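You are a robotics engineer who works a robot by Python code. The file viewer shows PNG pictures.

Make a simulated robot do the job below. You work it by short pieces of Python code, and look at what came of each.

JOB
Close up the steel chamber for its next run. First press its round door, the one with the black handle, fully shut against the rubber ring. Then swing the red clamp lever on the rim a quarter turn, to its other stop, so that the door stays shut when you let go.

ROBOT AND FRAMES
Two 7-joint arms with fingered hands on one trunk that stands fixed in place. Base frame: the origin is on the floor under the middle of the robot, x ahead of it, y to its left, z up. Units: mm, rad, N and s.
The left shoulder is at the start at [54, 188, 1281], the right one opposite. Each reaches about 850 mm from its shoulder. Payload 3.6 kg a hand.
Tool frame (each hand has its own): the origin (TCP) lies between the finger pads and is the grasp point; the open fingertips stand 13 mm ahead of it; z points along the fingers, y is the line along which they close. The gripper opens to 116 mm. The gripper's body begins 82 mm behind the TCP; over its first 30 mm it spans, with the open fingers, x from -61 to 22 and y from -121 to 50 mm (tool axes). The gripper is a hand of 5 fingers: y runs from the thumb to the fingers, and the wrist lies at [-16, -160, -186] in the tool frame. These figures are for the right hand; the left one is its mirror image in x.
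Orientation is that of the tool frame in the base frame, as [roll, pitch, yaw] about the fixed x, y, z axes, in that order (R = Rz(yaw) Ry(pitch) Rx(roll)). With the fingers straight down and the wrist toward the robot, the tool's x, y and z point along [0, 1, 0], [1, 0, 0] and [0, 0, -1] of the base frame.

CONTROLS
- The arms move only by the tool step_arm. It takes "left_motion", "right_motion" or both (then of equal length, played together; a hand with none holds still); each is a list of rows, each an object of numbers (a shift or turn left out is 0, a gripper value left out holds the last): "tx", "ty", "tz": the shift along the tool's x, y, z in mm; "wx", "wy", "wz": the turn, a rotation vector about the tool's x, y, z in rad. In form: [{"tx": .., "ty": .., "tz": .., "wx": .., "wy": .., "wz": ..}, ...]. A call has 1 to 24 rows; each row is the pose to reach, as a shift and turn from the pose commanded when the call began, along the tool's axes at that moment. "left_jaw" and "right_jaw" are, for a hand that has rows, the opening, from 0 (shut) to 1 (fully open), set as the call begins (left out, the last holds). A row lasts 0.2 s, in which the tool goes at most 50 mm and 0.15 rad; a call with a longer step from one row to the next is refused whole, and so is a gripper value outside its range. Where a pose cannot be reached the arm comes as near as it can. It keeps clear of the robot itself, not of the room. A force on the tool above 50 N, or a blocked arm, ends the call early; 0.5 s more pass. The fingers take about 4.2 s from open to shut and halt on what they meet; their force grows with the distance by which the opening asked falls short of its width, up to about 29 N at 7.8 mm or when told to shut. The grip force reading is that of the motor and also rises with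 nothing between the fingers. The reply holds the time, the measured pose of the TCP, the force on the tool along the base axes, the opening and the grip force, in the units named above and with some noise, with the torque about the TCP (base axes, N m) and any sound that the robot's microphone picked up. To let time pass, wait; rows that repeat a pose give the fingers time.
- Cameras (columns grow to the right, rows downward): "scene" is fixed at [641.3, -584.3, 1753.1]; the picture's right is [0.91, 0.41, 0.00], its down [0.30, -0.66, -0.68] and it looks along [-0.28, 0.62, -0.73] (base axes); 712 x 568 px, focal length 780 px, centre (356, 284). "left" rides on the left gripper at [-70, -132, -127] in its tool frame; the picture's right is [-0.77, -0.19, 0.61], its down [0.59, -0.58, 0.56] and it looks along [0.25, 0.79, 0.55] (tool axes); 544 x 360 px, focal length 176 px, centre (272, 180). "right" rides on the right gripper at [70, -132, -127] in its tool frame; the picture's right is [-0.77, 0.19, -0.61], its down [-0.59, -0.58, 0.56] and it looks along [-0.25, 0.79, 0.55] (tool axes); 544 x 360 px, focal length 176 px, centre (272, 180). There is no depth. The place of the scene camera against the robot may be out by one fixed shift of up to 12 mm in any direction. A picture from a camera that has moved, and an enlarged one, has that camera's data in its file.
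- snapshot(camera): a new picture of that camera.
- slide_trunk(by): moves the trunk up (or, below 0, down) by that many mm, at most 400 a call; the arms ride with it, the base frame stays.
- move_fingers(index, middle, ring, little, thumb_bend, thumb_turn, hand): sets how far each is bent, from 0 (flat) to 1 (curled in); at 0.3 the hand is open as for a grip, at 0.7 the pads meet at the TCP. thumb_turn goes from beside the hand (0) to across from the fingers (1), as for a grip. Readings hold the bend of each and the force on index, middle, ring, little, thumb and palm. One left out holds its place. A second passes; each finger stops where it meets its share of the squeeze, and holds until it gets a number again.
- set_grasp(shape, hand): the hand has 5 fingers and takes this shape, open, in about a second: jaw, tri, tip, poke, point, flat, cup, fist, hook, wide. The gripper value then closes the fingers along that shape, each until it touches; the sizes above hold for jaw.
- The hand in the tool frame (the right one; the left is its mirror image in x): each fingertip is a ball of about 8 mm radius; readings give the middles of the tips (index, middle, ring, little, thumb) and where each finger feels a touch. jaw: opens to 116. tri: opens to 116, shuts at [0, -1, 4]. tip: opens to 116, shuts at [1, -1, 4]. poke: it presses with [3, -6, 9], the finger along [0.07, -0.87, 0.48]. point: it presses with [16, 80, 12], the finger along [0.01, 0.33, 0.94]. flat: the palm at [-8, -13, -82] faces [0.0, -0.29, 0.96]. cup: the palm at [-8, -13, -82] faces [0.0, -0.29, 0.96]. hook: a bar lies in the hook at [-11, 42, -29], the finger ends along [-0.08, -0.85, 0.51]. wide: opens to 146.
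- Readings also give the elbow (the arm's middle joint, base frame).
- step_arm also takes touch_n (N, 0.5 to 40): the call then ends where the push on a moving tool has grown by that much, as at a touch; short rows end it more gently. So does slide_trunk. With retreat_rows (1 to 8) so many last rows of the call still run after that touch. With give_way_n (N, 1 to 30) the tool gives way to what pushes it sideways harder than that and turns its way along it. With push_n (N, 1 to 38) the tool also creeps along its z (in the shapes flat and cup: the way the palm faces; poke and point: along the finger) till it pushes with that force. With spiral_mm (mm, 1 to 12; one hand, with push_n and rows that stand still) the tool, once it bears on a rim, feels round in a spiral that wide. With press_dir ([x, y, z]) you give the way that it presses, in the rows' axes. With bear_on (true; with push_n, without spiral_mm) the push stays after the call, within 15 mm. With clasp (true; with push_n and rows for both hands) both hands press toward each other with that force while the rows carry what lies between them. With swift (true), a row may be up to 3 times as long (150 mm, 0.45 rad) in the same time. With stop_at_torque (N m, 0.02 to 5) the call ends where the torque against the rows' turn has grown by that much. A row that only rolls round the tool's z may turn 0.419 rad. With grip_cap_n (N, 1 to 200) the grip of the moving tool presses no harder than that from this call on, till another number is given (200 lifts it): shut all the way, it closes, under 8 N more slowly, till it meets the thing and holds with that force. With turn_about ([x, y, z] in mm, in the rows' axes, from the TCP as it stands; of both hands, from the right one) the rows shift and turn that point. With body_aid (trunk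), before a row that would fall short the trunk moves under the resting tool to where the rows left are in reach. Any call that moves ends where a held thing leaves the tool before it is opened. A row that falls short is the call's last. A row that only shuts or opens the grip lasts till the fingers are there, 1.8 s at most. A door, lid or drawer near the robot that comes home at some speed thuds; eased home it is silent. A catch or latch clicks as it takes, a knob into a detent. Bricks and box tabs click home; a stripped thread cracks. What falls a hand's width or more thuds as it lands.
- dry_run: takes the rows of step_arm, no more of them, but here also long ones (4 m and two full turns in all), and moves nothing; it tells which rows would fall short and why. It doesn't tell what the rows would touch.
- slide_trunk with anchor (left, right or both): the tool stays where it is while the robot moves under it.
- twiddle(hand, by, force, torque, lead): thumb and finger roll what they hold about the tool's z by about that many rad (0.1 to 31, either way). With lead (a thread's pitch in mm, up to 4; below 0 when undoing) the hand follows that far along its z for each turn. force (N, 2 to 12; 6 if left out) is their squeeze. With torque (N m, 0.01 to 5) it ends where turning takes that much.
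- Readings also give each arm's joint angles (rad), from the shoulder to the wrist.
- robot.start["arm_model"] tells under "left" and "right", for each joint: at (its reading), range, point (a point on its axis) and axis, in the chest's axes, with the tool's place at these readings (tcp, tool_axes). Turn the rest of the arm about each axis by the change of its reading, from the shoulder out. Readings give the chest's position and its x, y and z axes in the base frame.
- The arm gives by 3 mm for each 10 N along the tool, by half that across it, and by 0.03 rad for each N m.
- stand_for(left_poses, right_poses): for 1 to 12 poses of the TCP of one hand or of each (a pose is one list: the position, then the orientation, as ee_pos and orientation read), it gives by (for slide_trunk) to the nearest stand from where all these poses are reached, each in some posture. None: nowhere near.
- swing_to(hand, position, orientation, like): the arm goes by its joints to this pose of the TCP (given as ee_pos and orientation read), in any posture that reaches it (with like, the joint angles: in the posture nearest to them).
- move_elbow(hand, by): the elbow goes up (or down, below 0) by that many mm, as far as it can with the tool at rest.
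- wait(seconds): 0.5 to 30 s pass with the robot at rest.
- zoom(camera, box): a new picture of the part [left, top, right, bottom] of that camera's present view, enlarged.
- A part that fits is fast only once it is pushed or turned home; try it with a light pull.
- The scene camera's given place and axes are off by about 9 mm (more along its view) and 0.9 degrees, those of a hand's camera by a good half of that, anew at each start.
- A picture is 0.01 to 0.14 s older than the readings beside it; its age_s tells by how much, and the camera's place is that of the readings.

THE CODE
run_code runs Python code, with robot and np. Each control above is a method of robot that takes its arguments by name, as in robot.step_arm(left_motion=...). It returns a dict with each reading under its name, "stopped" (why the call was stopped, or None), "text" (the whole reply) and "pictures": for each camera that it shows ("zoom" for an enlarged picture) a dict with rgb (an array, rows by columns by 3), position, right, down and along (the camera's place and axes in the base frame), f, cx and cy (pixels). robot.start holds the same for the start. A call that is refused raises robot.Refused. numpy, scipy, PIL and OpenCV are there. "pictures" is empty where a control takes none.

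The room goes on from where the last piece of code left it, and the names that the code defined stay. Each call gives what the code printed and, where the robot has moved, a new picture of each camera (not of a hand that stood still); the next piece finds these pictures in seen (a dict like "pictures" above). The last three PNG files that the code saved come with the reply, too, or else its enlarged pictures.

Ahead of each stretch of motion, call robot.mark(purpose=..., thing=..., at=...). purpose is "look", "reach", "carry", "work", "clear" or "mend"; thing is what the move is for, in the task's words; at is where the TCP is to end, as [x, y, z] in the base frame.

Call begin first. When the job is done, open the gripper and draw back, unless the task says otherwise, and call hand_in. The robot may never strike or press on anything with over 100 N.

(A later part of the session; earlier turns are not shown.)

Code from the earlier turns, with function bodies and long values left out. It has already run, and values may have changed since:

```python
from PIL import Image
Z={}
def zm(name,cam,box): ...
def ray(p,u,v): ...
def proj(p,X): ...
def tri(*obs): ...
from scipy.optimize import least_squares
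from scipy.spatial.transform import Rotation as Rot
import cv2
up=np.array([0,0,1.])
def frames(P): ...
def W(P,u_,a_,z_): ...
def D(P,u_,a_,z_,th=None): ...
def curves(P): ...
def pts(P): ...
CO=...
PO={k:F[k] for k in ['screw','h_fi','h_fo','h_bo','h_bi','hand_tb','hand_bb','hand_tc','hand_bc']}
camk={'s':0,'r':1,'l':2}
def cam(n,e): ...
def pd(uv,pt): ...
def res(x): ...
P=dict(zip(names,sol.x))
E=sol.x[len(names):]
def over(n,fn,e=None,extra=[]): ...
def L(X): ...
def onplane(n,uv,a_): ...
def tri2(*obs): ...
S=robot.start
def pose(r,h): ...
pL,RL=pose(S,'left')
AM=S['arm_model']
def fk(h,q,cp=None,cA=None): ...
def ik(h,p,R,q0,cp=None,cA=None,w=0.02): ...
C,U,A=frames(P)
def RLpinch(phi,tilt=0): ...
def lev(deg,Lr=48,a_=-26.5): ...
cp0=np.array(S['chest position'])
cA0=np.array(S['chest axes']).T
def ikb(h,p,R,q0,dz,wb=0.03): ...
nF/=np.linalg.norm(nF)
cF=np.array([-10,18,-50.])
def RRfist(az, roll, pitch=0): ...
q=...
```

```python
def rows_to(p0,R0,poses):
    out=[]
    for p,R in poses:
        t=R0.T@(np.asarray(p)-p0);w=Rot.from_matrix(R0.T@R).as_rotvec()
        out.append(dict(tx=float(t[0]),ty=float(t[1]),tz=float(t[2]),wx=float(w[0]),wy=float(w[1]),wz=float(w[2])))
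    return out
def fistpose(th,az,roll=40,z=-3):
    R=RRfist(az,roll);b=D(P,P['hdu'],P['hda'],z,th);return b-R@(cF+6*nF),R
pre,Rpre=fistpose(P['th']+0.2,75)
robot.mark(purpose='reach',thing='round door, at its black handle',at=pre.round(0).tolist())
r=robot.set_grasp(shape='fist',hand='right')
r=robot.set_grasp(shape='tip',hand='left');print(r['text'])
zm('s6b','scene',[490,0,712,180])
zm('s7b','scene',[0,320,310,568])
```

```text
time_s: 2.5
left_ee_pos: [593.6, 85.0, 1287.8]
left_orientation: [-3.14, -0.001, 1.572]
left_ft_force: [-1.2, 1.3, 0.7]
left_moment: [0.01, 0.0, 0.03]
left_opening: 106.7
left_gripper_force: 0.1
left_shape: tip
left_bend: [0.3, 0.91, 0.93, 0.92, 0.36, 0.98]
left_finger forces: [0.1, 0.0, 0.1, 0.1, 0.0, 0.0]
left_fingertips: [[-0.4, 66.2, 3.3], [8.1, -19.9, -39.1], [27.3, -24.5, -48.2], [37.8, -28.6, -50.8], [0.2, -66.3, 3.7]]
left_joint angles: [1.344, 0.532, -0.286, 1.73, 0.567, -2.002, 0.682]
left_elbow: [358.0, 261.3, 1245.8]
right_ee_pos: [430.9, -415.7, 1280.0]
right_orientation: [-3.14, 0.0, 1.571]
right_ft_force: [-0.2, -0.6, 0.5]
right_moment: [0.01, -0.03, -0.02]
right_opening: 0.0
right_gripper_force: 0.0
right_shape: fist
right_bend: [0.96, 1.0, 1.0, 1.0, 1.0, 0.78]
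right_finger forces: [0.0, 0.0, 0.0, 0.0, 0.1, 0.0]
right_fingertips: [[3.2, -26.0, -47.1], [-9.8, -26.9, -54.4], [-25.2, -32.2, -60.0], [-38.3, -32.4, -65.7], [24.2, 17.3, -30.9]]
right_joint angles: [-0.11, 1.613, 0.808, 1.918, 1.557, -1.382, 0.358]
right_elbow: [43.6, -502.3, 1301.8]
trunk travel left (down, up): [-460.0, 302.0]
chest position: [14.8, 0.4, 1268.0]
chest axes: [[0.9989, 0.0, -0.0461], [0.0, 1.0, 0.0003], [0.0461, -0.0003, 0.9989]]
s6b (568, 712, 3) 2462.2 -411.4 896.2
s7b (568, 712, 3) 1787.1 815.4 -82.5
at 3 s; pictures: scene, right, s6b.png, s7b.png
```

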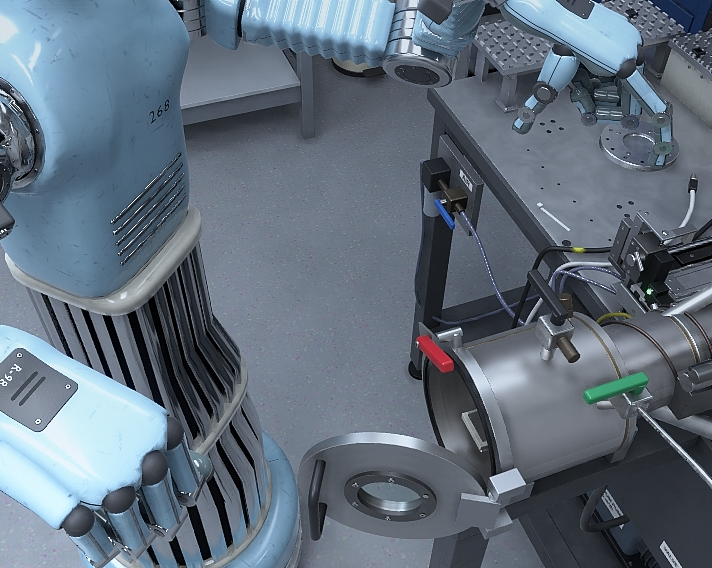

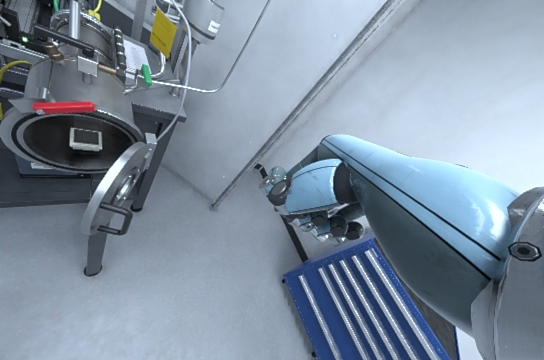

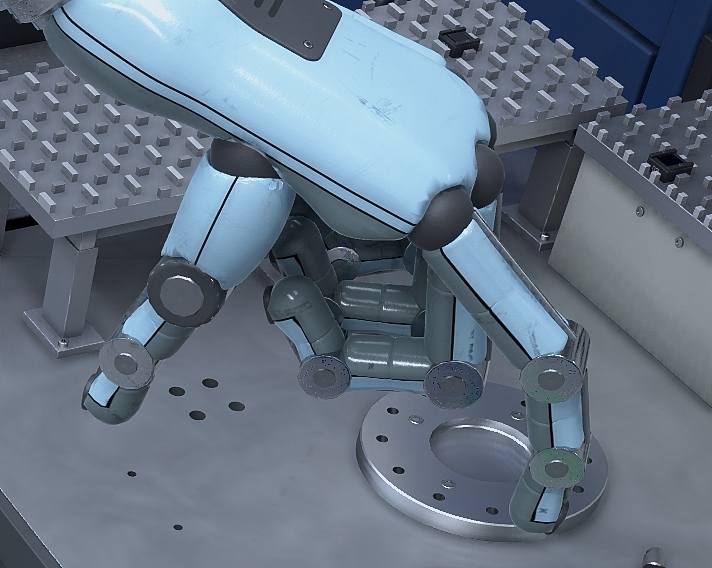

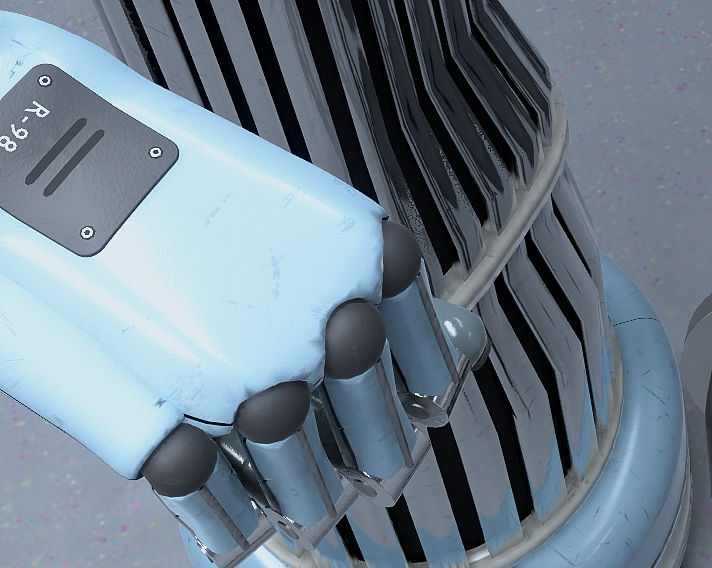

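```python
from scipy.spatial.transform import Slerp
cF=np.array([-12,17,-55.])
def interp(p0,R0,p1,R1,n,bulge=np.zeros(3)):
    s=np.linspace(0,1,n+1)[1:];s=s*s*(3-2*s);sl=Slerp([0,1],Rot.from_matrix([R0,R1]))
    return [(p0+(p1-p0)*k+4*k*(1-k)*np.asarray(bulge),sl(k).as_matrix()) for k in s]
cur={h:pose(r,h) for h in('left','right')}
pre,Rpre=fistpose(P['th']+0.2,75)
hov,Rhov=lev(26)+[0,0,65],RLpinch(275)
n=14
lm=rows_to(*cur['left'],interp(*cur['left'],hov,Rhov,n,[0,0,10]));rm=rows_to(*cur['right'],interp(*cur['right'],pre,Rpre,n,[0,-20,0]))
print(pre,hov)
print(robot.dry_run(left_motion=lm,right_motion=rm)['text'])
ths=[0.8,0.55,0.3,0]
rp=[fistpose(t,57+18*t/1.25) for t in ths]
lp=[(hov,Rhov)]*4+[(lev(d),RLpinch(275+(d-26)/9)) for d in(26,56,86,116)]
rp+=[rp[-1]]*4
print(robot.dry_run(left_motion=lm+rows_to(*cur['left'],lp),right_motion=rm+rows_to(*cur['right'],rp)))
```

```text
[ 426.99366654 -291.39169249  983.51366393] [ 525.42838774 -120.8690172  1207.49632431]
every row is in reach
left fingertips at the last pose, as now bent (base frame): [[571.0, -73.0, 1205.0], [500.0, -126.0, 1248.0], [484.0, -117.0, 1256.0], [474.0, -111.0, 1261.0], [479.0, -165.0, 1205.0]]
right fingertips at the last pose, as now bent (base frame): [[439.0, -334.0, 1016.0], [451.0, -340.0, 1012.0], [463.0, -350.0, 1005.0], [476.0, -355.0, 1001.0], [433.0, -285.0, 1027.0]]
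{'stopped': None, 'text': 'every row is in reach\nleft fingertips at the last pose, as now bent (base frame): [[526.0, -28.0, 1162.0], [450.0, -75.0, 1203.0], [434.0, -66.0, 1207.0], [423.0, -59.0, 1210.0], [434.0, -120.0, 1162.0]]\nright fingertips at the last pose, as now bent (base frame): [[416.0, -118.0, 1016.0], [426.0, -127.0, 1012.0], [434.0, -140.0, 1005.0], [445.0, -149.0, 1001.0], [426.0, -69.0, 1027.0]]', 'every row is in reach': '', 'left fingertips at the last pose, as now bent (base frame)': [[526.0, -28.0, 1162.0], [450.0, -75.0, 1203.0], [434.0, -66.0, 1207.0], [423.0, -59.0, 1210.0], [434.0, -120.0, 1162.0]], 'right fingertips at the last pose, as now bent (base frame)': [[416.0, -118.0, 1016.0], [426.0, -127.0, 1012.0], [434.0, -140.0, 1005.0], [445.0, -149.0, 1001.0], [426.0, -69.0, 1027.0]], 'pictures': {}}
at 3 s; pictures: scene
```

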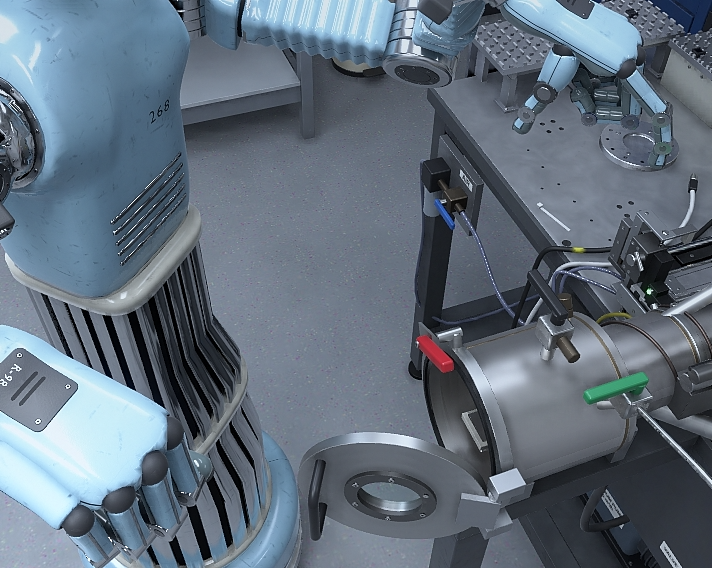

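```python
pre,Rpre=fistpose(P['th']+0.18,80)
lm=rows_to(*cur['left'],interp(*cur['left'],hov,Rhov,16,[0,0,10]));rm=rows_to(*cur['right'],interp(*cur['right'],pre,Rpre,16,[0,-20,0]))
print(max(np.linalg.norm([b[k]-a[k] for k in('wx','wy','wz')]) for a,b in zip(rm,rm[1:])))
d=robot.dry_run(left_motion=lm,right_motion=rm)['text'];print(d)
if d.startswith('every'):
    robot.mark(purpose='reach',thing='round door, at its black handle',at=pre.round(0).tolist())
    r=robot.step_arm(left_motion=lm,right_motion=rm,left_jaw=0.4);print(r['text'])
    cmd={'left':(hov,Rhov),'right':(pre,Rpre)}
```

```text
0.1363801164132487
every row is in reach
left fingertips at the last pose, as now bent (base frame): [[571.0, -73.0, 1205.0], [500.0, -126.0, 1248.0], [484.0, -117.0, 1256.0], [474.0, -111.0, 1261.0], [479.0, -165.0, 1205.0]]
right fingertips at the last pose, as now bent (base frame): [[440.0, -334.0, 1016.0], [453.0, -339.0, 1012.0], [466.0, -348.0, 1005.0], [479.0, -352.0, 1001.0], [430.0, -286.0, 1027.0]]
time_s: 6.4
left_ee_pos: [524.5, -119.6, 1209.2]
left_orientation: [3.139, 0.085, 2.354]
left_ft_force: [-0.7, -0.1, 0.6]
left_moment: [0.0, -0.01, -0.03]
left_opening: 48.3
left_gripper_force: 0.0
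left_shape: tip
left_bend: [0.54, 0.92, 0.95, 0.96, 0.53, 1.0]
left_finger forces: [0.0, 0.0, 0.0, 0.0, 0.1, 0.0]
left_fingertips: [[-0.8, 31.1, 3.4], [10.0, -19.8, -41.4], [24.5, -26.0, -50.6], [37.3, -28.6, -59.5], [-0.9, -32.9, 4.7]]
left_joint angles: [2.021, 0.157, -1.365, 1.216, 1.204, -1.983, 2.136]
left_elbow: [333.5, 73.8, 1392.1]
right_ee_pos: [424.8, -291.6, 983.5]
right_orientation: [2.848, -0.694, 2.967]
right_ft_force: [-0.1, -0.5, -0.9]
right_moment: [0.04, -0.01, -0.03]
right_opening: 0.0
right_gripper_force: 0.1
right_shape: fist
right_bend: [1.0, 1.0, 1.0, 1.0, 1.0, 0.77]
right_finger forces: [0.0, 0.0, 0.0, 0.1, 0.0, 0.0]
right_fingertips: [[2.2, -19.9, -59.1], [-11.5, -26.9, -53.4], [-25.2, -32.2, -60.0], [-38.3, -32.4, -65.7], [27.2, 14.2, -23.9]]
right_joint angles: [0.627, 0.867, -0.187, 0.787, 2.047, -1.932, -1.063]
right_elbow: [217.4, -405.3, 1118.7]
left joints allow a turn about the tool's z of: [1.745, -0.175]
right joints allow a turn about the tool's z of: [3.316, 0.0]
trunk travel left (down, up): [-460.0, 302.0]
chest position: [14.8, 0.1, 1268.2]
chest axes: [[0.9989, 0.0001, -0.0459], [0.0, 1.0, 0.0005], [0.0459, -0.0005, 0.9989]]
at 6 s; pictures: scene, right, left
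```

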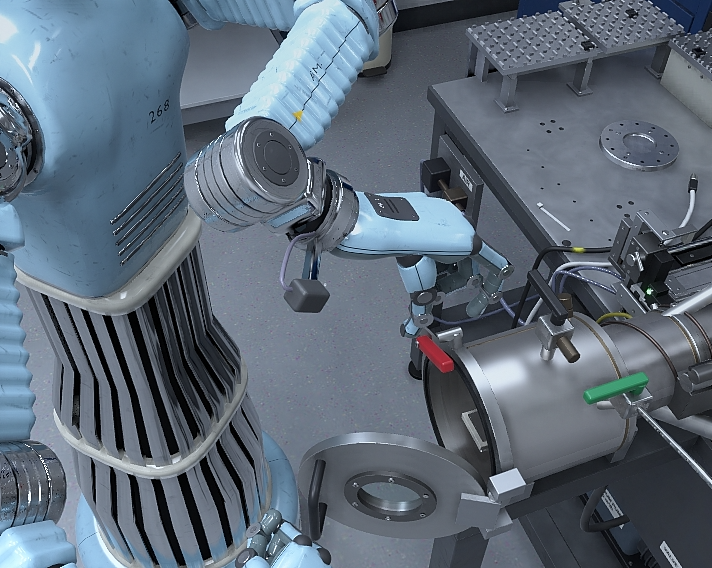

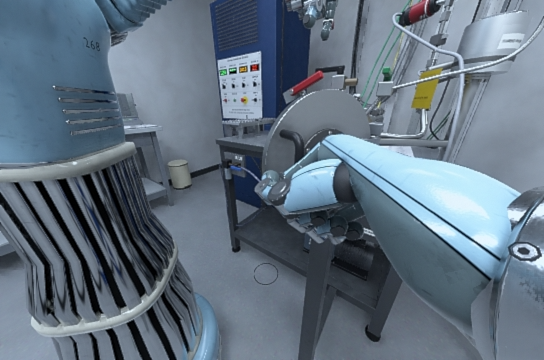

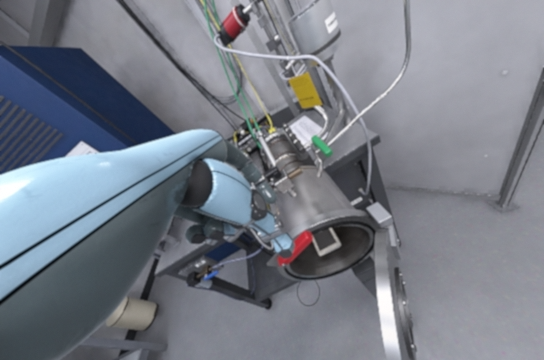

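```python
r1=r
zm('l4','left',[250,180,431,300]);zm('r5','right',[230,50,411,170]);zm('s9','scene',[380,240,540,380])
over('l4','o1.png',E*0);over('r5','o2.png',E*0)
Image.fromarray(Z['s9']['rgb']).save('o3.png')
```

```text
l4 (360, 544, 3) 526.4 66.5 0.0
r5 (360, 544, 3) 526.4 126.5 390.0
s9 (568, 712, 3) 3165.7 -65.9 178.5
at 6 s; pictures: o1.png, o2.png, o3.png
```

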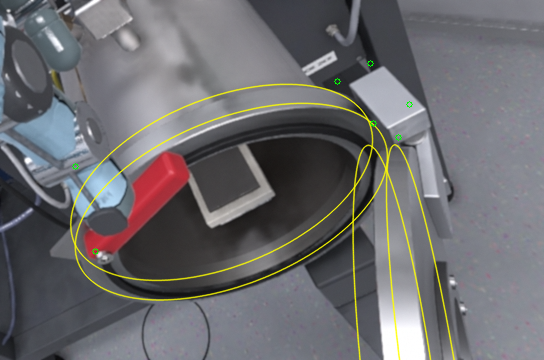

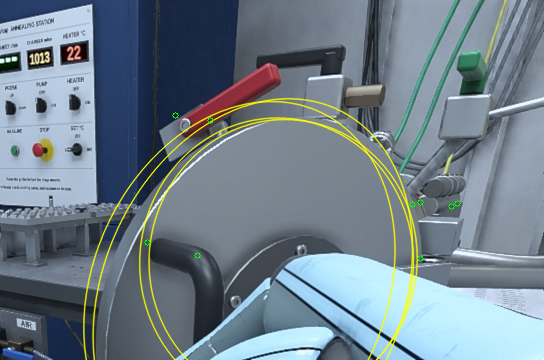

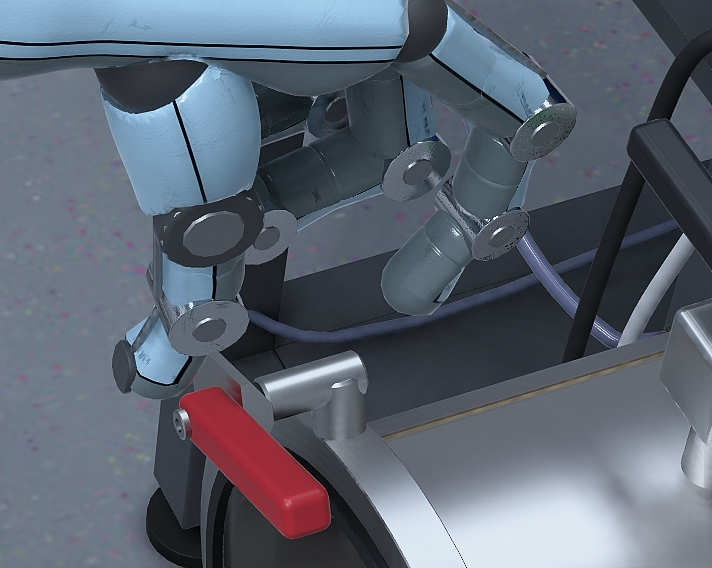

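```python
zm('l5','left',[255,220,335,273]);zm('r6','right',[270,60,345,110]);zm('l6','left',[340,190,420,243])
```

```text
l5 (360, 544, 3) 1191.8 115.8 -271.7
r6 (360, 544, 3) 1263.3 16.4 864.0
l6 (360, 544, 3) 1191.8 -461.6 -67.9
at 6 s; pictures: l5.png, r6.png, l6.png
```

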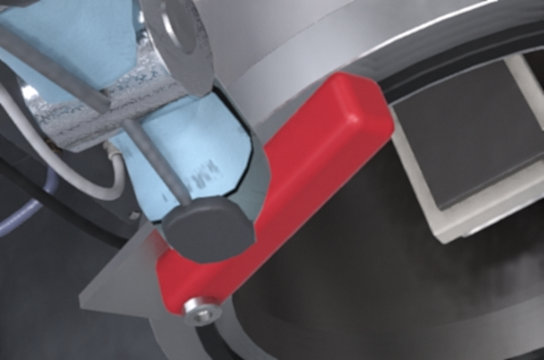

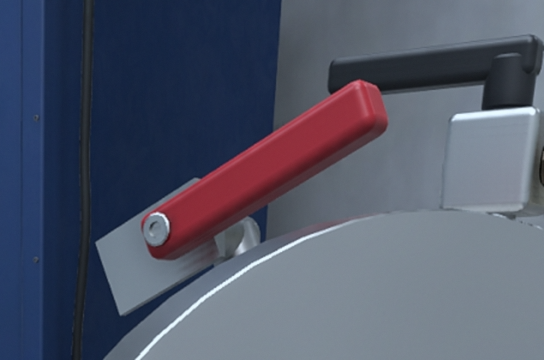

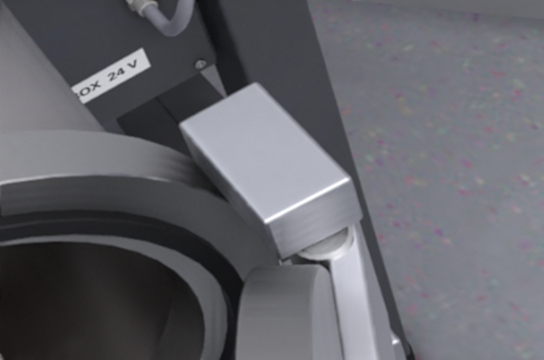

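```python
def cam(n,e):
    p=dict(Z[n]);k=camk[n[0]];d=e[6*k:6*k+6];M=np.c_[p['right'],p['down'],p['along']];R=Rot.from_rotvec(M@d[3:])
    p['position']=np.array(p['position'])+M@d[:3]
    for q in('right','down','along'):p[q]=R.apply(p[q])
    return p
P0=dict(P);P0.update(la=0.46,lL=62,lw=5,lf=-32,lb=-21,tu=-75,tz=97,ta=-20);names=list(P0)
_pts=pts
def pts(P):
    d=_pts(P);c,s=np.cos(P['la']),np.sin(P['la'])
    f=lambda l,w,a_:W(P,P['pu']+l*c-w*s,a_,P['pz']+l*s+w*c)
    d.update(ttf=f(P['lL'],P['lw'],P['lf']),ttb=f(P['lL'],P['lw'],P['lb']),tbf=f(P['lL'],-P['lw'],P['lf']),tbb=f(P['lL'],-P['lw'],P['lb']),tong=W(P,P['tu'],P['ta'],P['tz']))
    return d
PO['screw']=[('s2',153,281),('r2',200,168),('l5',202,315),('r6',154,230)]
PO['ttf']=[('s2',340,421),('r2',457,135),('l5',350,120),('r6',360,86)]
PO['ttb']=[('s2',407,399),('r2',453,119),('l5',337,76),('r6',376,88),('l3',526,238)]
PO['tbf']=[('s2',343,476),('r2',470,160),('l5',389,128),('r6',371,126)]
PO['tbb']=[('s2',412,454),('l5',373,84),('r6',385,127)]
PO['tong']=[('s2',169,124),('r2',42,106),('l5',81,307),('r6',96,243)]
PO['h_fi']=PO['h_fi'][:3]+[('l6',266,222)];PO['h_fo']=PO['h_fo'][:3]+[('l6',351,178)];PO['h_bo']=PO['h_bo'][:3]+[('l6',256,83)];PO['h_bi']=PO['h_bi'][:3]+[('l6',180,125)]
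CO=CO[:13]+[('do','r6',[(140,357),(200,299),(260,261),(330,229)]),('ff','l6',[(5,183),(80,176),(160,178)]),('fb','l6',[(5,131),(80,131),(150,141)])]
pL1,RL1=pose(r1,'left')
T0=pL+np.array(S['left_fingertips'])@RL.T;T1=pL1+np.array(r1['left_fingertips'])@RL1.T
KO=[('s6',T0[0],(530,523),4),('s6',T0[4],(110,397),4),('s9',T1[0],(416,283),5),('s9',T1[4],(160,365),5),('l4',T1[0],(57,47),4)]
_res=res
def res2(x):
    e=x[len(names):]
    return np.r_[_res(x),np.concatenate([(proj(cam(n,e),X)-uv)/s for n,X,uv,s in KO])]
sol=least_squares(res2,np.r_[[P0[k] for k in names],np.zeros(18)],x_scale='jac',loss='soft_l1')
P=dict(zip(names,sol.x));E=sol.x[len(names):]
print({k:round(float(v),3 if k in('psi','th','la') else 1) for k,v in P.items()});np.set_printoptions(suppress=True);print(E.reshape(3,6).round(3));print(np.abs(sol.fun).max(),np.sqrt((sol.fun**2).mean()),sol.fun[-10:].round(1))
C,U,A=frames(P)
over('l4','o1.png');over('r5','o2.png')
print(lev(np.degrees(P['la'])),D(P,P['hdu'],P['hda'],0),W(P,P['hu'],P['ha'],0))
```

```text
{'cx': 552.8, 'cy': -99.5, 'cz': 1014.1, 'psi': 0.784, 'R': 98.9, 't': 13.7, 'hu': 101.2, 'ha': -14.1, 'th': 1.05, 'd0': 2.4, 'd1': 13.9, 'Rd': 97.3, 'hb_u0': 91.7, 'hb_u1': 110.6, 'hb_a0': -16.1, 'hb_a1': 13.8, 'hb_z': 51.5, 'pu': -49.1, 'pz': 101.1, 'pa': -35.9, 'pb': 13.1, 'hdu': -71.5, 'hdz': 41.1, 'hda': -53.6, 'la': 0.433, 'lL': 58.8, 'lw': 4.4, 'lf': -32.1, 'lb': -22.2, 'tu': -76.9, 'tz': 99.6, 'ta': -20.9}
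[[ 4.078 -1.373  8.491 -0.004 -0.    -0.007]
 [-0.987 -0.455 -0.046 -0.002 -0.009 -0.001]
 [-3.793 -0.596 11.999  0.002 -0.001 -0.008]]
3.9995747556765644 0.8814662335858992 [ 0.1  0.1  0.8 -0.1 -0.7 -0.7 -1.3 -1.2  1.5  0.7]
[ 530.17459728 -114.32997667 1135.31747605] [ 457.81421183 -264.11339554 1014.07664095] [ 614.31397752 -181.10022909 1014.07664095]
at 6 s; pictures: o1.png, o2.png
```

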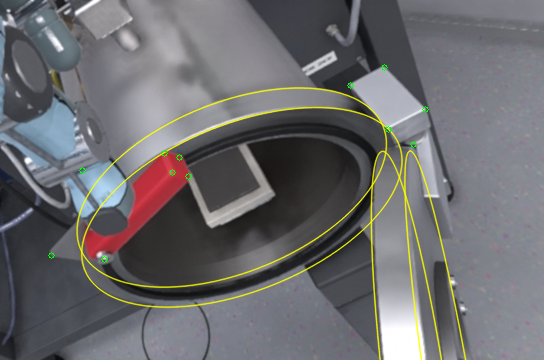

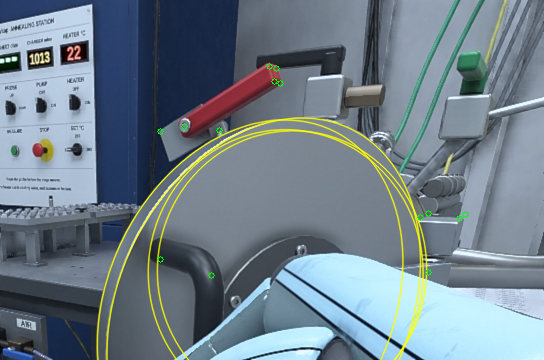

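```python
azf=lambda th:57+23*th/1.23
v=np.array([.6,.7,.7,.8,1,1.1,1.2,1.2,1.2,1.2,1.2,1.2,1.1,1,.8,.6,.4]);ths=1.23-(1.23-0.11)*np.cumsum(v)/v.sum()
rp=[fistpose(t,azf(t),z=2+4*max(0,(t-1.05)/.18)) for t in ths]
print(np.round([np.linalg.norm(b[0]-a[0]) for a,b in zip([cmd['right']]+rp,rp)],1))
rm=rows_to(*cmd['right'],rp)
d=robot.dry_run(right_motion=rm)['text'];print(d)
if d.startswith('every'):
    robot.mark(purpose='work',thing='round door: press it shut against the rubber ring',at=fistpose(0,57,z=2)[0].round(0).tolist())
    r=robot.step_arm(right_motion=rm);print(r['text']);cmd['right']=rp[-1];print(rp[-1][0])
    zm('s10','scene',[330,300,560,540]);zm('l7','left',[230,190,411,310]);zm('r7','right',[200,30,470,210])
```

```text
[10.2  9.3  9.4 10.7 13.3 14.7 16.  16.1 16.1 16.1 16.1 16.1 14.8 13.5
 10.8  8.1  5.4]
every row is in reach
right fingertips at the last pose, as now bent (base frame): [[420.0, -132.0, 1021.0], [422.0, -139.0, 1006.0], [430.0, -152.0, 1001.0], [441.0, -160.0, 997.0], [413.0, -77.0, 1018.0]]
time_s: 10.3
left_ee_pos: [524.7, -119.4, 1209.3]
left_orientation: [3.14, 0.085, 2.354]
left_ft_force: [-0.1, -0.1, -0.1]
left_moment: [0.01, -0.01, -0.02]
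left_opening: 48.3
left_gripper_force: 0.0
left_shape: tip
left_bend: [0.54, 0.92, 0.95, 0.96, 0.53, 1.0]
left_finger forces: [0.1, 0.0, 0.0, 0.1, 0.0, 0.0]
left_fingertips: [[-0.8, 31.1, 3.4], [10.0, -19.8, -41.4], [24.5, -26.0, -50.6], [37.3, -28.6, -59.5], [-0.9, -32.9, 4.7]]
left_joint angles: [2.021, 0.159, -1.363, 1.216, 1.204, -1.983, 2.135]
left_elbow: [329.9, 72.3, 1393.1]
right_ee_pos: [412.8, -85.4, 979.4]
right_orientation: [2.845, -0.694, 2.606]
right_ft_force: [-0.1, -0.7, 0.7]
right_moment: [-0.01, -0.02, -0.05]
right_opening: 0.0
right_gripper_force: 0.1
right_shape: fist
right_bend: [1.0, 1.0, 1.0, 1.0, 1.0, 0.78]
right_finger forces: [0.1, 0.3, 0.0, 0.0, 0.1, 0.1]
right_fingertips: [[0.9, -21.0, -59.8], [-9.5, -26.5, -53.8], [-25.2, -32.2, -60.0], [-38.3, -32.4, -65.7], [27.2, 14.2, -23.9]]
right_touch: [-, [-13.9, 27.5, -40.3], -, -, -]
right_joint angles: [0.201, 0.716, -0.169, 1.796, 1.826, -1.107, -0.41]
right_elbow: [110.6, -389.6, 1035.2]
right joints allow a turn about the tool's z of: [2.094, -1.222]
trunk travel left (down, up): [-460.0, 302.0]
chest position: [15.0, 0.3, 1267.4]
chest axes: [[0.9989, 0.0, -0.0464], [0.0, 1.0, 0.0004], [0.0464, -0.0004, 0.9989]]
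[412.04262941 -85.46161214 979.69184797]
s10 (568, 712, 3) 1846.7 145.4 -37.9
l7 (360, 544, 3) 526.4 126.5 -30.0
r7 (360, 544, 3) 350.9 146.0 300.0
at 10 s; pictures: scene, right, s10.png, l7.png, r7.png
```

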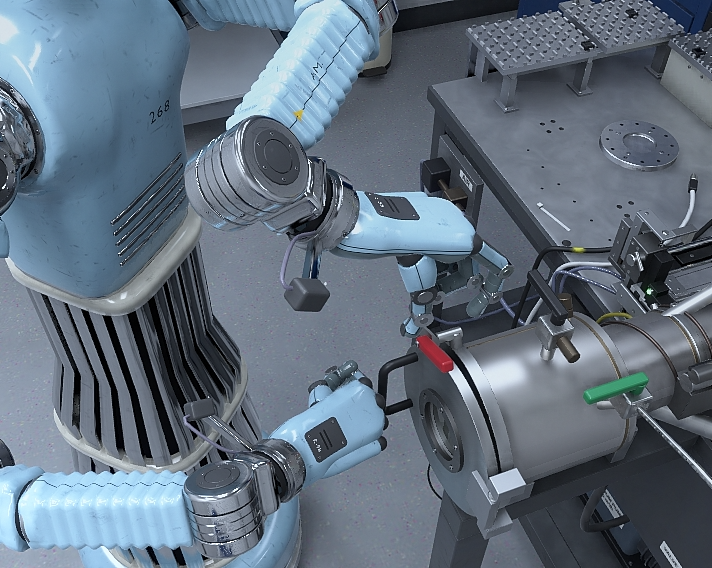

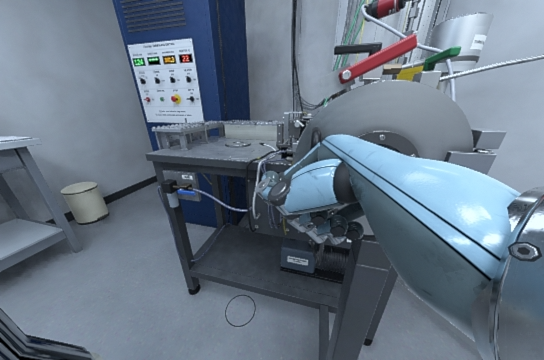

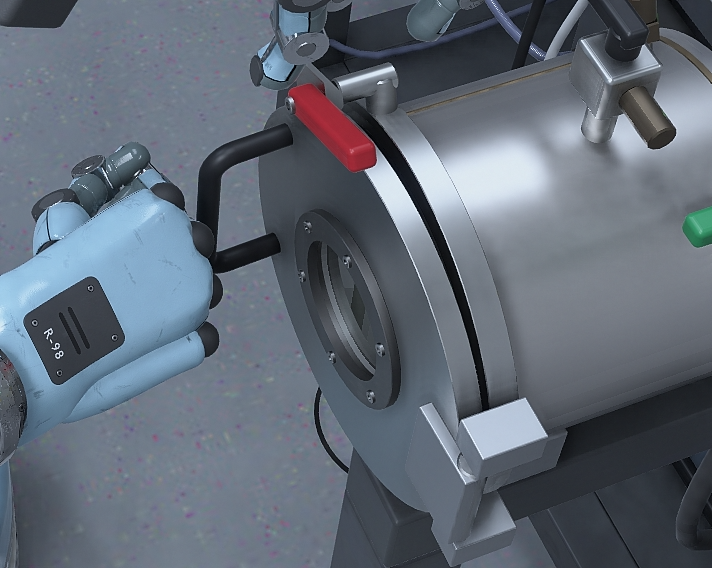

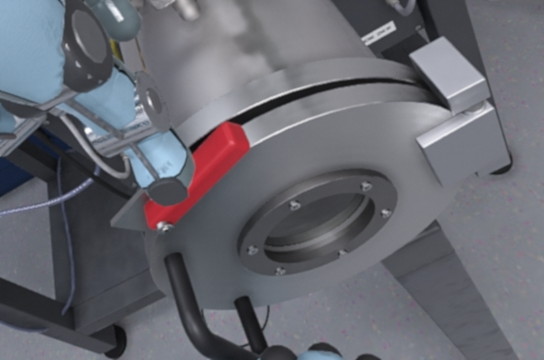

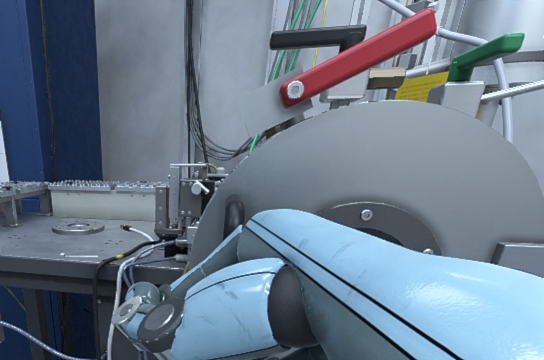

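```python
pd_=np.array([np.cos(np.radians(59)),np.sin(np.radians(59)),0]);p0,R0=cmd['right']
rm=rows_to(p0,R0,[(p0+pd_*s,R0) for s in np.arange(3,22,3)])
r=robot.step_arm(right_motion=rm,touch_n=5)
def show(r,hs=('left','right')):
    print('stopped:',r['stopped'])
    for l in r['text'].split('\n'):
        if any(k in l for k in('joint','elbow','chest','trunk','shape')):continue
        if any(l.startswith(h) for h in ('left_','right_') if h[:-1] not in hs):continue
        print(l)
show(r,('right',))
if r['stopped']:
    r=robot.step_arm(right_motion=[{'tx':0}]*8,push_n=18,press_dir=(R0.T@pd_).tolist(),bear_on=True);show(r,('right',))
zm('s11','scene',[330,300,560,540]);zm('s12','scene',[395,305,495,385]);zm('l8','left',[230,190,411,310])
```

```text
stopped: stopped in row 5 (right hand): the force on the tool changed by as much as was asked; the commanded pose now lies on the row's line, as far along as the tool got
time_s: 11.8
right_ee_pos: [417.0, -78.9, 979.5]
right_orientation: [2.842, -0.692, 2.605]
right_ft_force: [-1.9, -2.0, 0.0]
right_moment: [0.04, -0.05, -0.14]
right_opening: 0.0
right_gripper_force: 0.1
right_bend: [1.0, 1.0, 1.0, 1.0, 1.0, 0.78]
right_finger forces: [0.0, 3.0, 0.1, 0.0, 0.1, 0.1]
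right_fingertips: [[2.1, -19.9, -59.4], [-9.6, -27.9, -53.3], [-25.2, -32.2, -60.0], [-38.3, -32.4, -65.7], [27.2, 14.2, -23.9]]
right_touch: [-, [-14.4, 25.5, -41.1], -, -, -]
stopped in row 5 (right hand): the force on the tool changed by as much as was asked; the commanded pose now lies on the row's line, as far along as the tool got
stopped: None
time_s: 13.9
right_ee_pos: [418.2, -77.1, 978.7]
right_orientation: [2.834, -0.695, 2.596]
right_ft_force: [-12.3, -13.7, 0.4]
right_mean force: [-9.5, -9.56, 1.09]
right_still pressing with: 18
right_moment: [0.39, -0.35, -0.74]
right_opening: 0.0
right_gripper_force: 0.2
right_bend: [1.0, 1.0, 1.0, 1.0, 1.0, 0.78]
right_finger forces: [0.0, 18.6, 0.1, 0.0, 0.0, 0.0]
right_fingertips: [[1.4, -19.7, -59.8], [-9.0, -27.7, -53.8], [-25.2, -32.2, -60.0], [-38.3, -32.4, -65.7], [25.8, 12.9, -23.4]]
right_touch: [-, [-14.1, 24.9, -41.2], -, -, -]
s11 (568, 712, 3) 1846.7 145.4 -37.9
s12 (568, 712, 3) 5540.0 -275.9 -149.1
l8 (360, 544, 3) 526.4 126.5 -30.0
at 14 s; pictures: scene, right, s11.png, s12.png, l8.png
```

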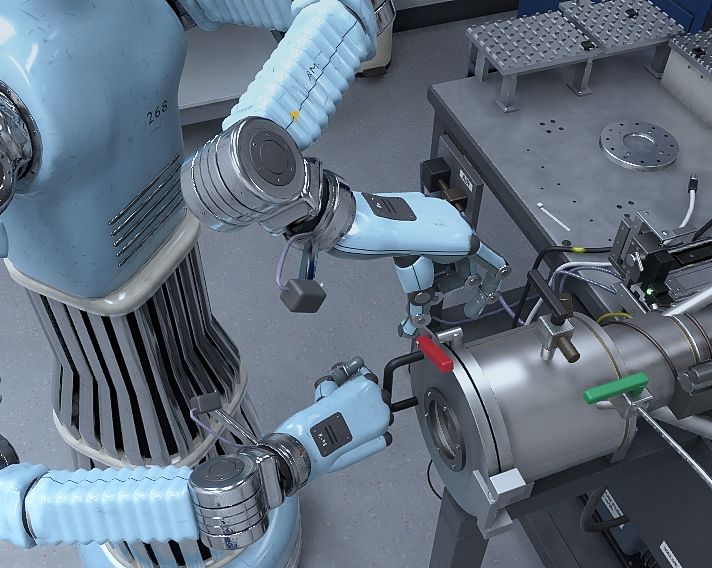

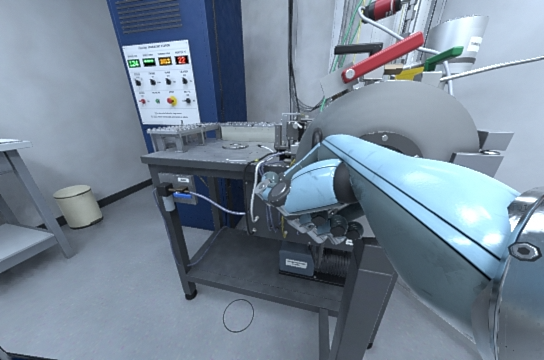

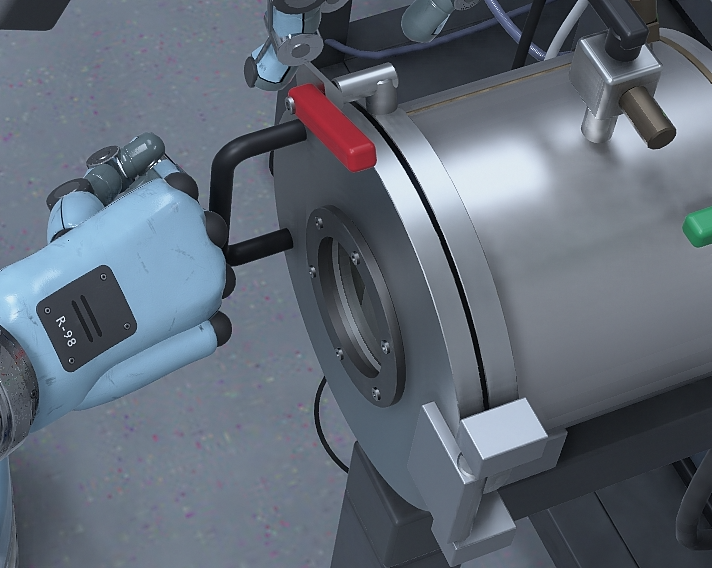

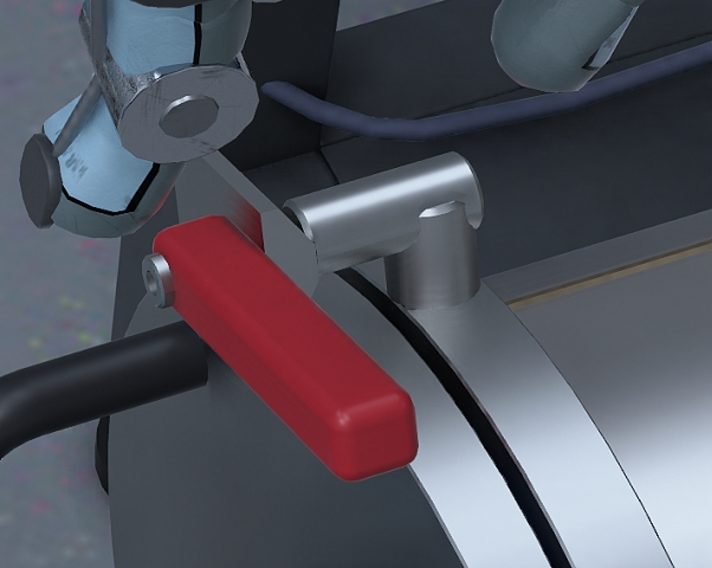

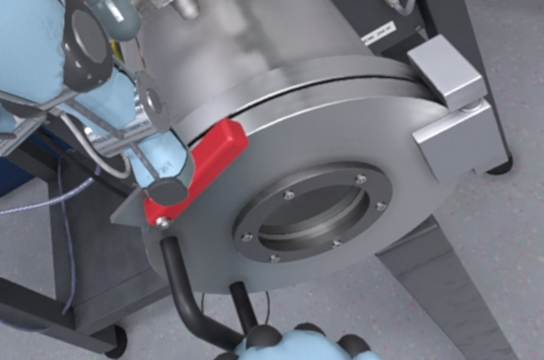

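```python
r2=r;show(r,('left',));print(r['chest position'],r['chest axes'])
zm('s13','scene',[425,340,535,490]);zm('r8','right',[320,10,441,90]);zm('s14','scene',[380,240,540,380])
th_open=P['th'];P['th']=0;over('s13','o1.png');over('r8','o2.png')
p=cam('s14',E);im=np.ascontiguousarray(Z['s14']['rgb']).copy();pL2,RL2=pose(r,'left');T2=pL2+np.array(r['left_fingertips'])@RL2.T
for X in T2[[0,4]]:
    cv2.circle(im,tuple(int(v) for v in proj(p,X)),int(8*p['f']/((X-p['position'])@p['along'])),(255,255,0),1)
Image.fromarray(im).save('o3.png')
# gap profile along the rim
from scipy.ndimage import map_coordinates
g=Z['s13']['rgb'].astype(float).mean(2);p=cam('s13',E);aa=np.arange(-8,5,.05)
for dg in (40,50,60,75,90,100,110):
    uv=proj(p,W(P,np.full_like(aa,P['R']*np.cos(np.radians(dg))),aa,np.full_like(aa,P['R']*np.sin(np.radians(dg)))))
    v=map_coordinates(g,[uv[:,1],uv[:,0]],order=1);m=aa[v<(v.min()+np.median(v))/2];print(dg,m.min().round(2),m.max().round(2),(m.max()-m.min()).round(2))
pR2,RR2=pose(r,'right');print('contact',L(pR2+RR2@np.array([-14.1,24.9,-41.2])))
```

```text
stopped: None
time_s: 13.9
left_ee_pos: [523.2, -120.2, 1209.8]
left_orientation: [3.137, 0.085, 2.354]
left_ft_force: [1.0, 0.2, 0.2]
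left_mean force: [0.06, -0.08, -0.01]
left_moment: [0.03, -0.04, 0.02]
left_opening: 48.3
left_gripper_force: 0.0
left_bend: [0.54, 0.92, 0.95, 0.96, 0.53, 1.0]
left_finger forces: [0.0, 0.1, 0.0, 0.1, 0.0, 0.1]
left_fingertips: [[-0.8, 31.1, 3.4], [10.0, -19.8, -41.4], [24.5, -26.0, -50.6], [37.3, -28.6, -59.5], [-0.9, -32.9, 4.7]]
[11.9, -3.1, 1267.2] [[0.999, -0.0008, -0.0448], [0.0009, 1.0, 0.0022], [0.0448, -0.0022, 0.999]]
s13 (568, 712, 3) 2954.7 -113.5 -212.1
r8 (360, 544, 3) 788.9 -215.8 764.5
s14 (568, 712, 3) 3165.7 -65.9 178.5
40 -2.5 -0.15 2.35
50 -2.45 -0.05 2.4
60 -2.4 0.05 2.45
75 -2.2 0.1 2.3
90 -2.5 0.7 3.2
100 -2.5 0.65 3.15
110 -2.45 0.25 2.7
contact [-73.99081471 -58.824938    -8.45721589]
at 14 s; pictures: o1.png, o2.png, o3.png
```

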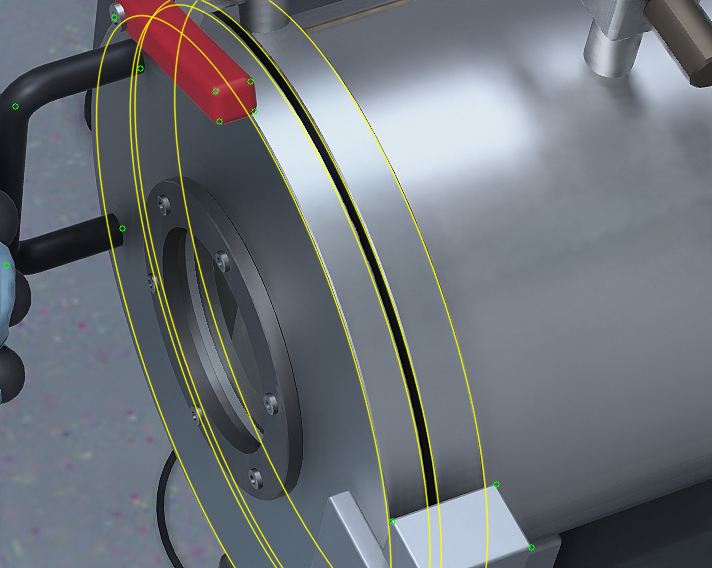

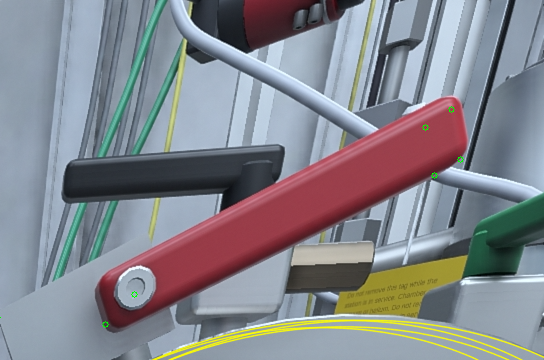

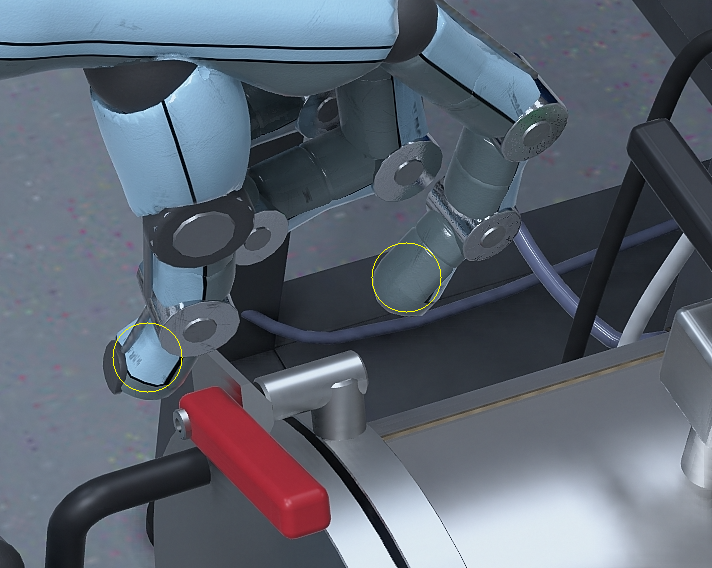

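```python
la0=np.degrees(P['la']);aL=-27.1;tipc=np.array([-0.8,-0.9,4.])
def pinchpose(dg,phi,Lr=48):
    R=RLpinch(phi);return lev(dg,Lr,aL)-R@tipc,R
g,Rg=pinchpose(la0,275)
off=pL2-cmd['left'][0];print(off,g)
tgt=g-off*0.7
robot.mark(purpose='reach',thing='red clamp lever',at=g.round(0).tolist())
r=robot.step_arm(left_motion=rows_to(*cmd['left'],interp(*cmd['left'],tgt,Rg,7)),left_jaw=0.25);cmd['left']=(tgt,Rg);show(r)
def tipover(n,fn,r):
    p=cam(n,E);im=np.ascontiguousarray(Z[n]['rgb']).copy();a,B=pose(r,'left');T=a+np.array(r['left_fingertips'])@B.T
    for X in T[[0,4]]:
        cv2.circle(im,tuple(int(v) for v in proj(p,X)),int(8*p['f']/((X-p['position'])@p['along'])),(255,255,0),1)
    for k,X in pts(P).items(): cv2.circle(im,tuple(int(round(v)) for v in proj(p,X)),3,(0,255,0),1)
    Image.fromarray(im).save(fn);return L(T[[0,4]]).round(1)
zm('s15','scene',[390,285,510,385]);zm('r9','right',[320,0,456,90]);zm('l9','left',[230,180,336,250])
print(tipover('s15','o1.png',r),L(lev(la0,48,aL)));tipover('r9','o2.png',r);tipover('l9','o3.png',r)
```

```text
[-2.22838774  0.6690172   2.30367569] [ 529.57816056 -113.3069352  1139.23253025]
stopped: None
time_s: 15.8
left_ee_pos: [528.6, -113.1, 1140.3]
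left_orientation: [3.137, 0.085, 2.354]
left_ft_force: [-0.3, 0.3, -0.3]
left_moment: [0.03, 0.03, -0.03]
left_opening: 30.5
left_gripper_force: 0.1
left_bend: [0.61, 0.92, 0.96, 0.97, 0.59, 1.0]
left_finger forces: [0.0, 0.0, 0.1, 0.0, 0.1, 0.0]
left_fingertips: [[-0.3, 20.8, 5.4], [10.0, -19.8, -41.4], [25.0, -27.5, -53.2], [36.5, -29.2, -61.3], [-0.7, -24.6, 4.5]]
right_ee_pos: [417.2, -76.9, 979.7]
right_orientation: [2.832, -0.691, 2.595]
right_ft_force: [-15.3, -12.7, 2.5]
right_still pressing with: 18
right_moment: [0.38, -0.48, -0.71]
right_opening: 0.0
right_gripper_force: 0.1
right_bend: [1.0, 1.0, 1.0, 1.0, 1.0, 0.78]
right_finger forces: [0.1, 19.3, 0.1, 0.1, 0.0, 0.0]
right_fingertips: [[1.8, -19.2, -60.8], [-10.0, -26.9, -54.1], [-25.2, -32.2, -60.0], [-38.3, -32.4, -65.7], [26.7, 12.6, -24.1]]
right_touch: [-, [-15.0, 26.1, -42.1], -, -, -]
s15 (568, 712, 3) 4432.0 -177.9 -5.7
r9 (360, 544, 3) 701.9 -192.0 720.0
l9 (360, 544, 3) 900.5 215.5 0.4
[[ -6.7  -5.9 121. ]
 [ -6.4 -51.3 121.7]] [ -5.49538067 -27.1        121.24083511]
at 16 s; pictures: scene, left, o1.png, o2.png, o3.png
```

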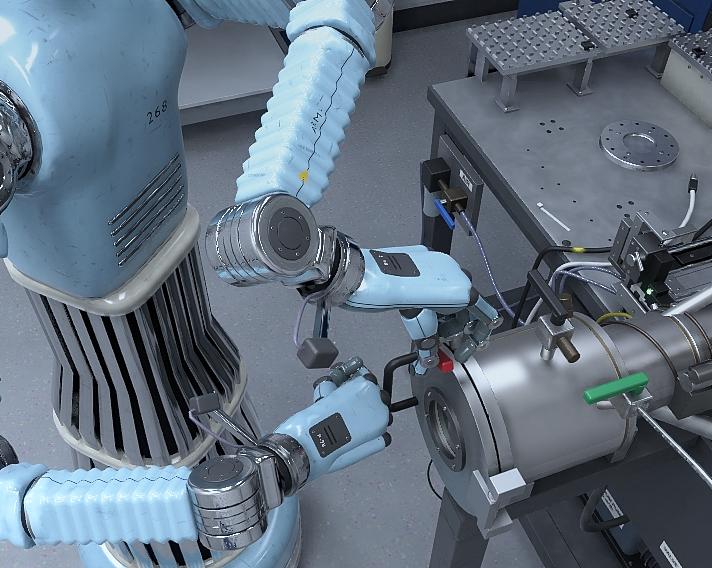

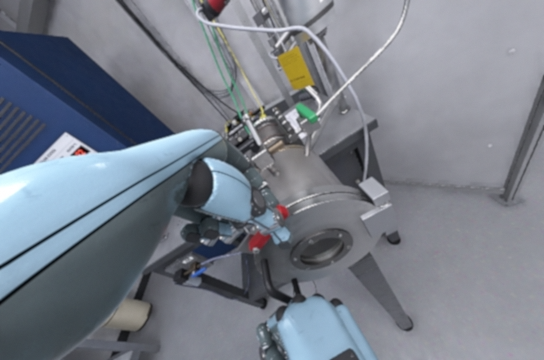

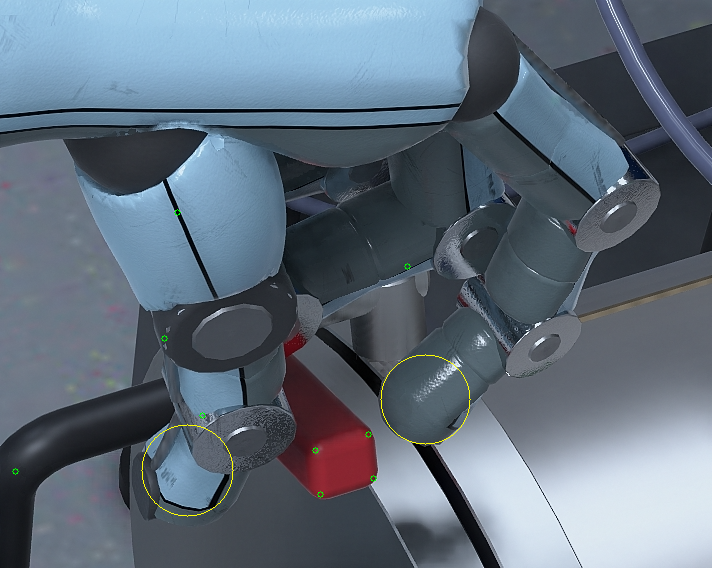

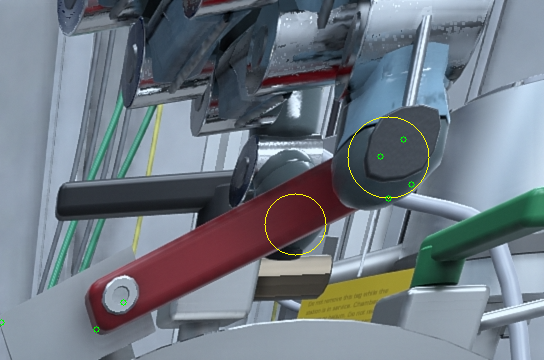

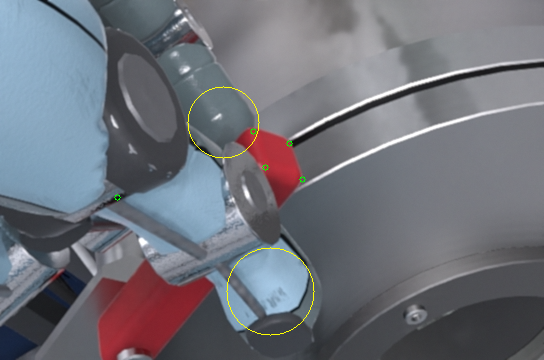

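```python
r=robot.step_arm(left_motion=[{'ty':0.8}]*7,left_jaw=0,grip_cap_n=14);cmd['left']=(cmd['left'][0]+0.8*Rg[:,1],Rg);show(r)
zm('s15','scene',[390,285,510,385]);zm('r9','right',[320,0,456,90]);zm('l9','left',[230,180,336,250])
print(tipover('s15','o1.png',r),L(lev(la0,48,aL)));tipover('r9','o2.png',r);tipover('l9','o3.png',r)
```

```text
stopped: None
time_s: 19.1
left_ee_pos: [529.8, -111.2, 1138.4]
left_orientation: [3.136, 0.086, 2.357]
left_ft_force: [0.9, 3.1, 0.1]
left_mean force: [0.82, 2.28, 0.08]
left_moment: [0.05, -0.04, 0.06]
left_opening: 4.4
left_gripper_force: 14.0
left_bend: [0.69, 0.98, 1.0, 1.0, 0.67, 1.0]
left_finger forces: [16.1, 0.0, 0.0, 0.1, 14.0, 0.1]
left_fingertips: [[-1.9, 7.8, 5.5], [8.9, -17.4, -53.6], [26.1, -25.6, -65.3], [37.8, -27.1, -71.8], [-1.8, -15.1, 4.1]]
left_touch: [[-1.5, 3.4, 5.4], -, -, -, [-1.0, -9.0, 3.7]]
right_ee_pos: [417.4, -77.0, 979.7]
right_orientation: [2.836, -0.695, 2.594]
right_ft_force: [-13.5, -13.6, 0.4]
right_mean force: [-12.37, -13.06, -0.16]
right_still pressing with: 18
right_moment: [0.37, -0.33, -0.7]
right_opening: 0.0
right_gripper_force: 0.2
right_bend: [1.0, 1.0, 1.0, 1.0, 1.0, 0.78]
right_finger forces: [0.0, 17.4, 0.0, 0.1, 0.0, 0.0]
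right_fingertips: [[0.7, -19.6, -59.9], [-10.0, -26.9, -54.1], [-25.2, -32.2, -60.0], [-38.3, -32.4, -65.7], [25.3, 13.0, -23.6]]
right_touch: [-, [-14.0, 25.9, -42.7], -, -, -]
s15 (568, 712, 3) 4432.0 -177.9 -5.7
r9 (360, 544, 3) 701.9 -192.0 720.0
l9 (360, 544, 3) 900.5 215.5 0.4
[[ -5.6 -16.7 119.1]
 [ -5.8 -39.6 120.3]] [ -5.49538067 -27.1        121.24083511]
at 19 s; pictures: scene, left, o1.png, o2.png, o3.png
```

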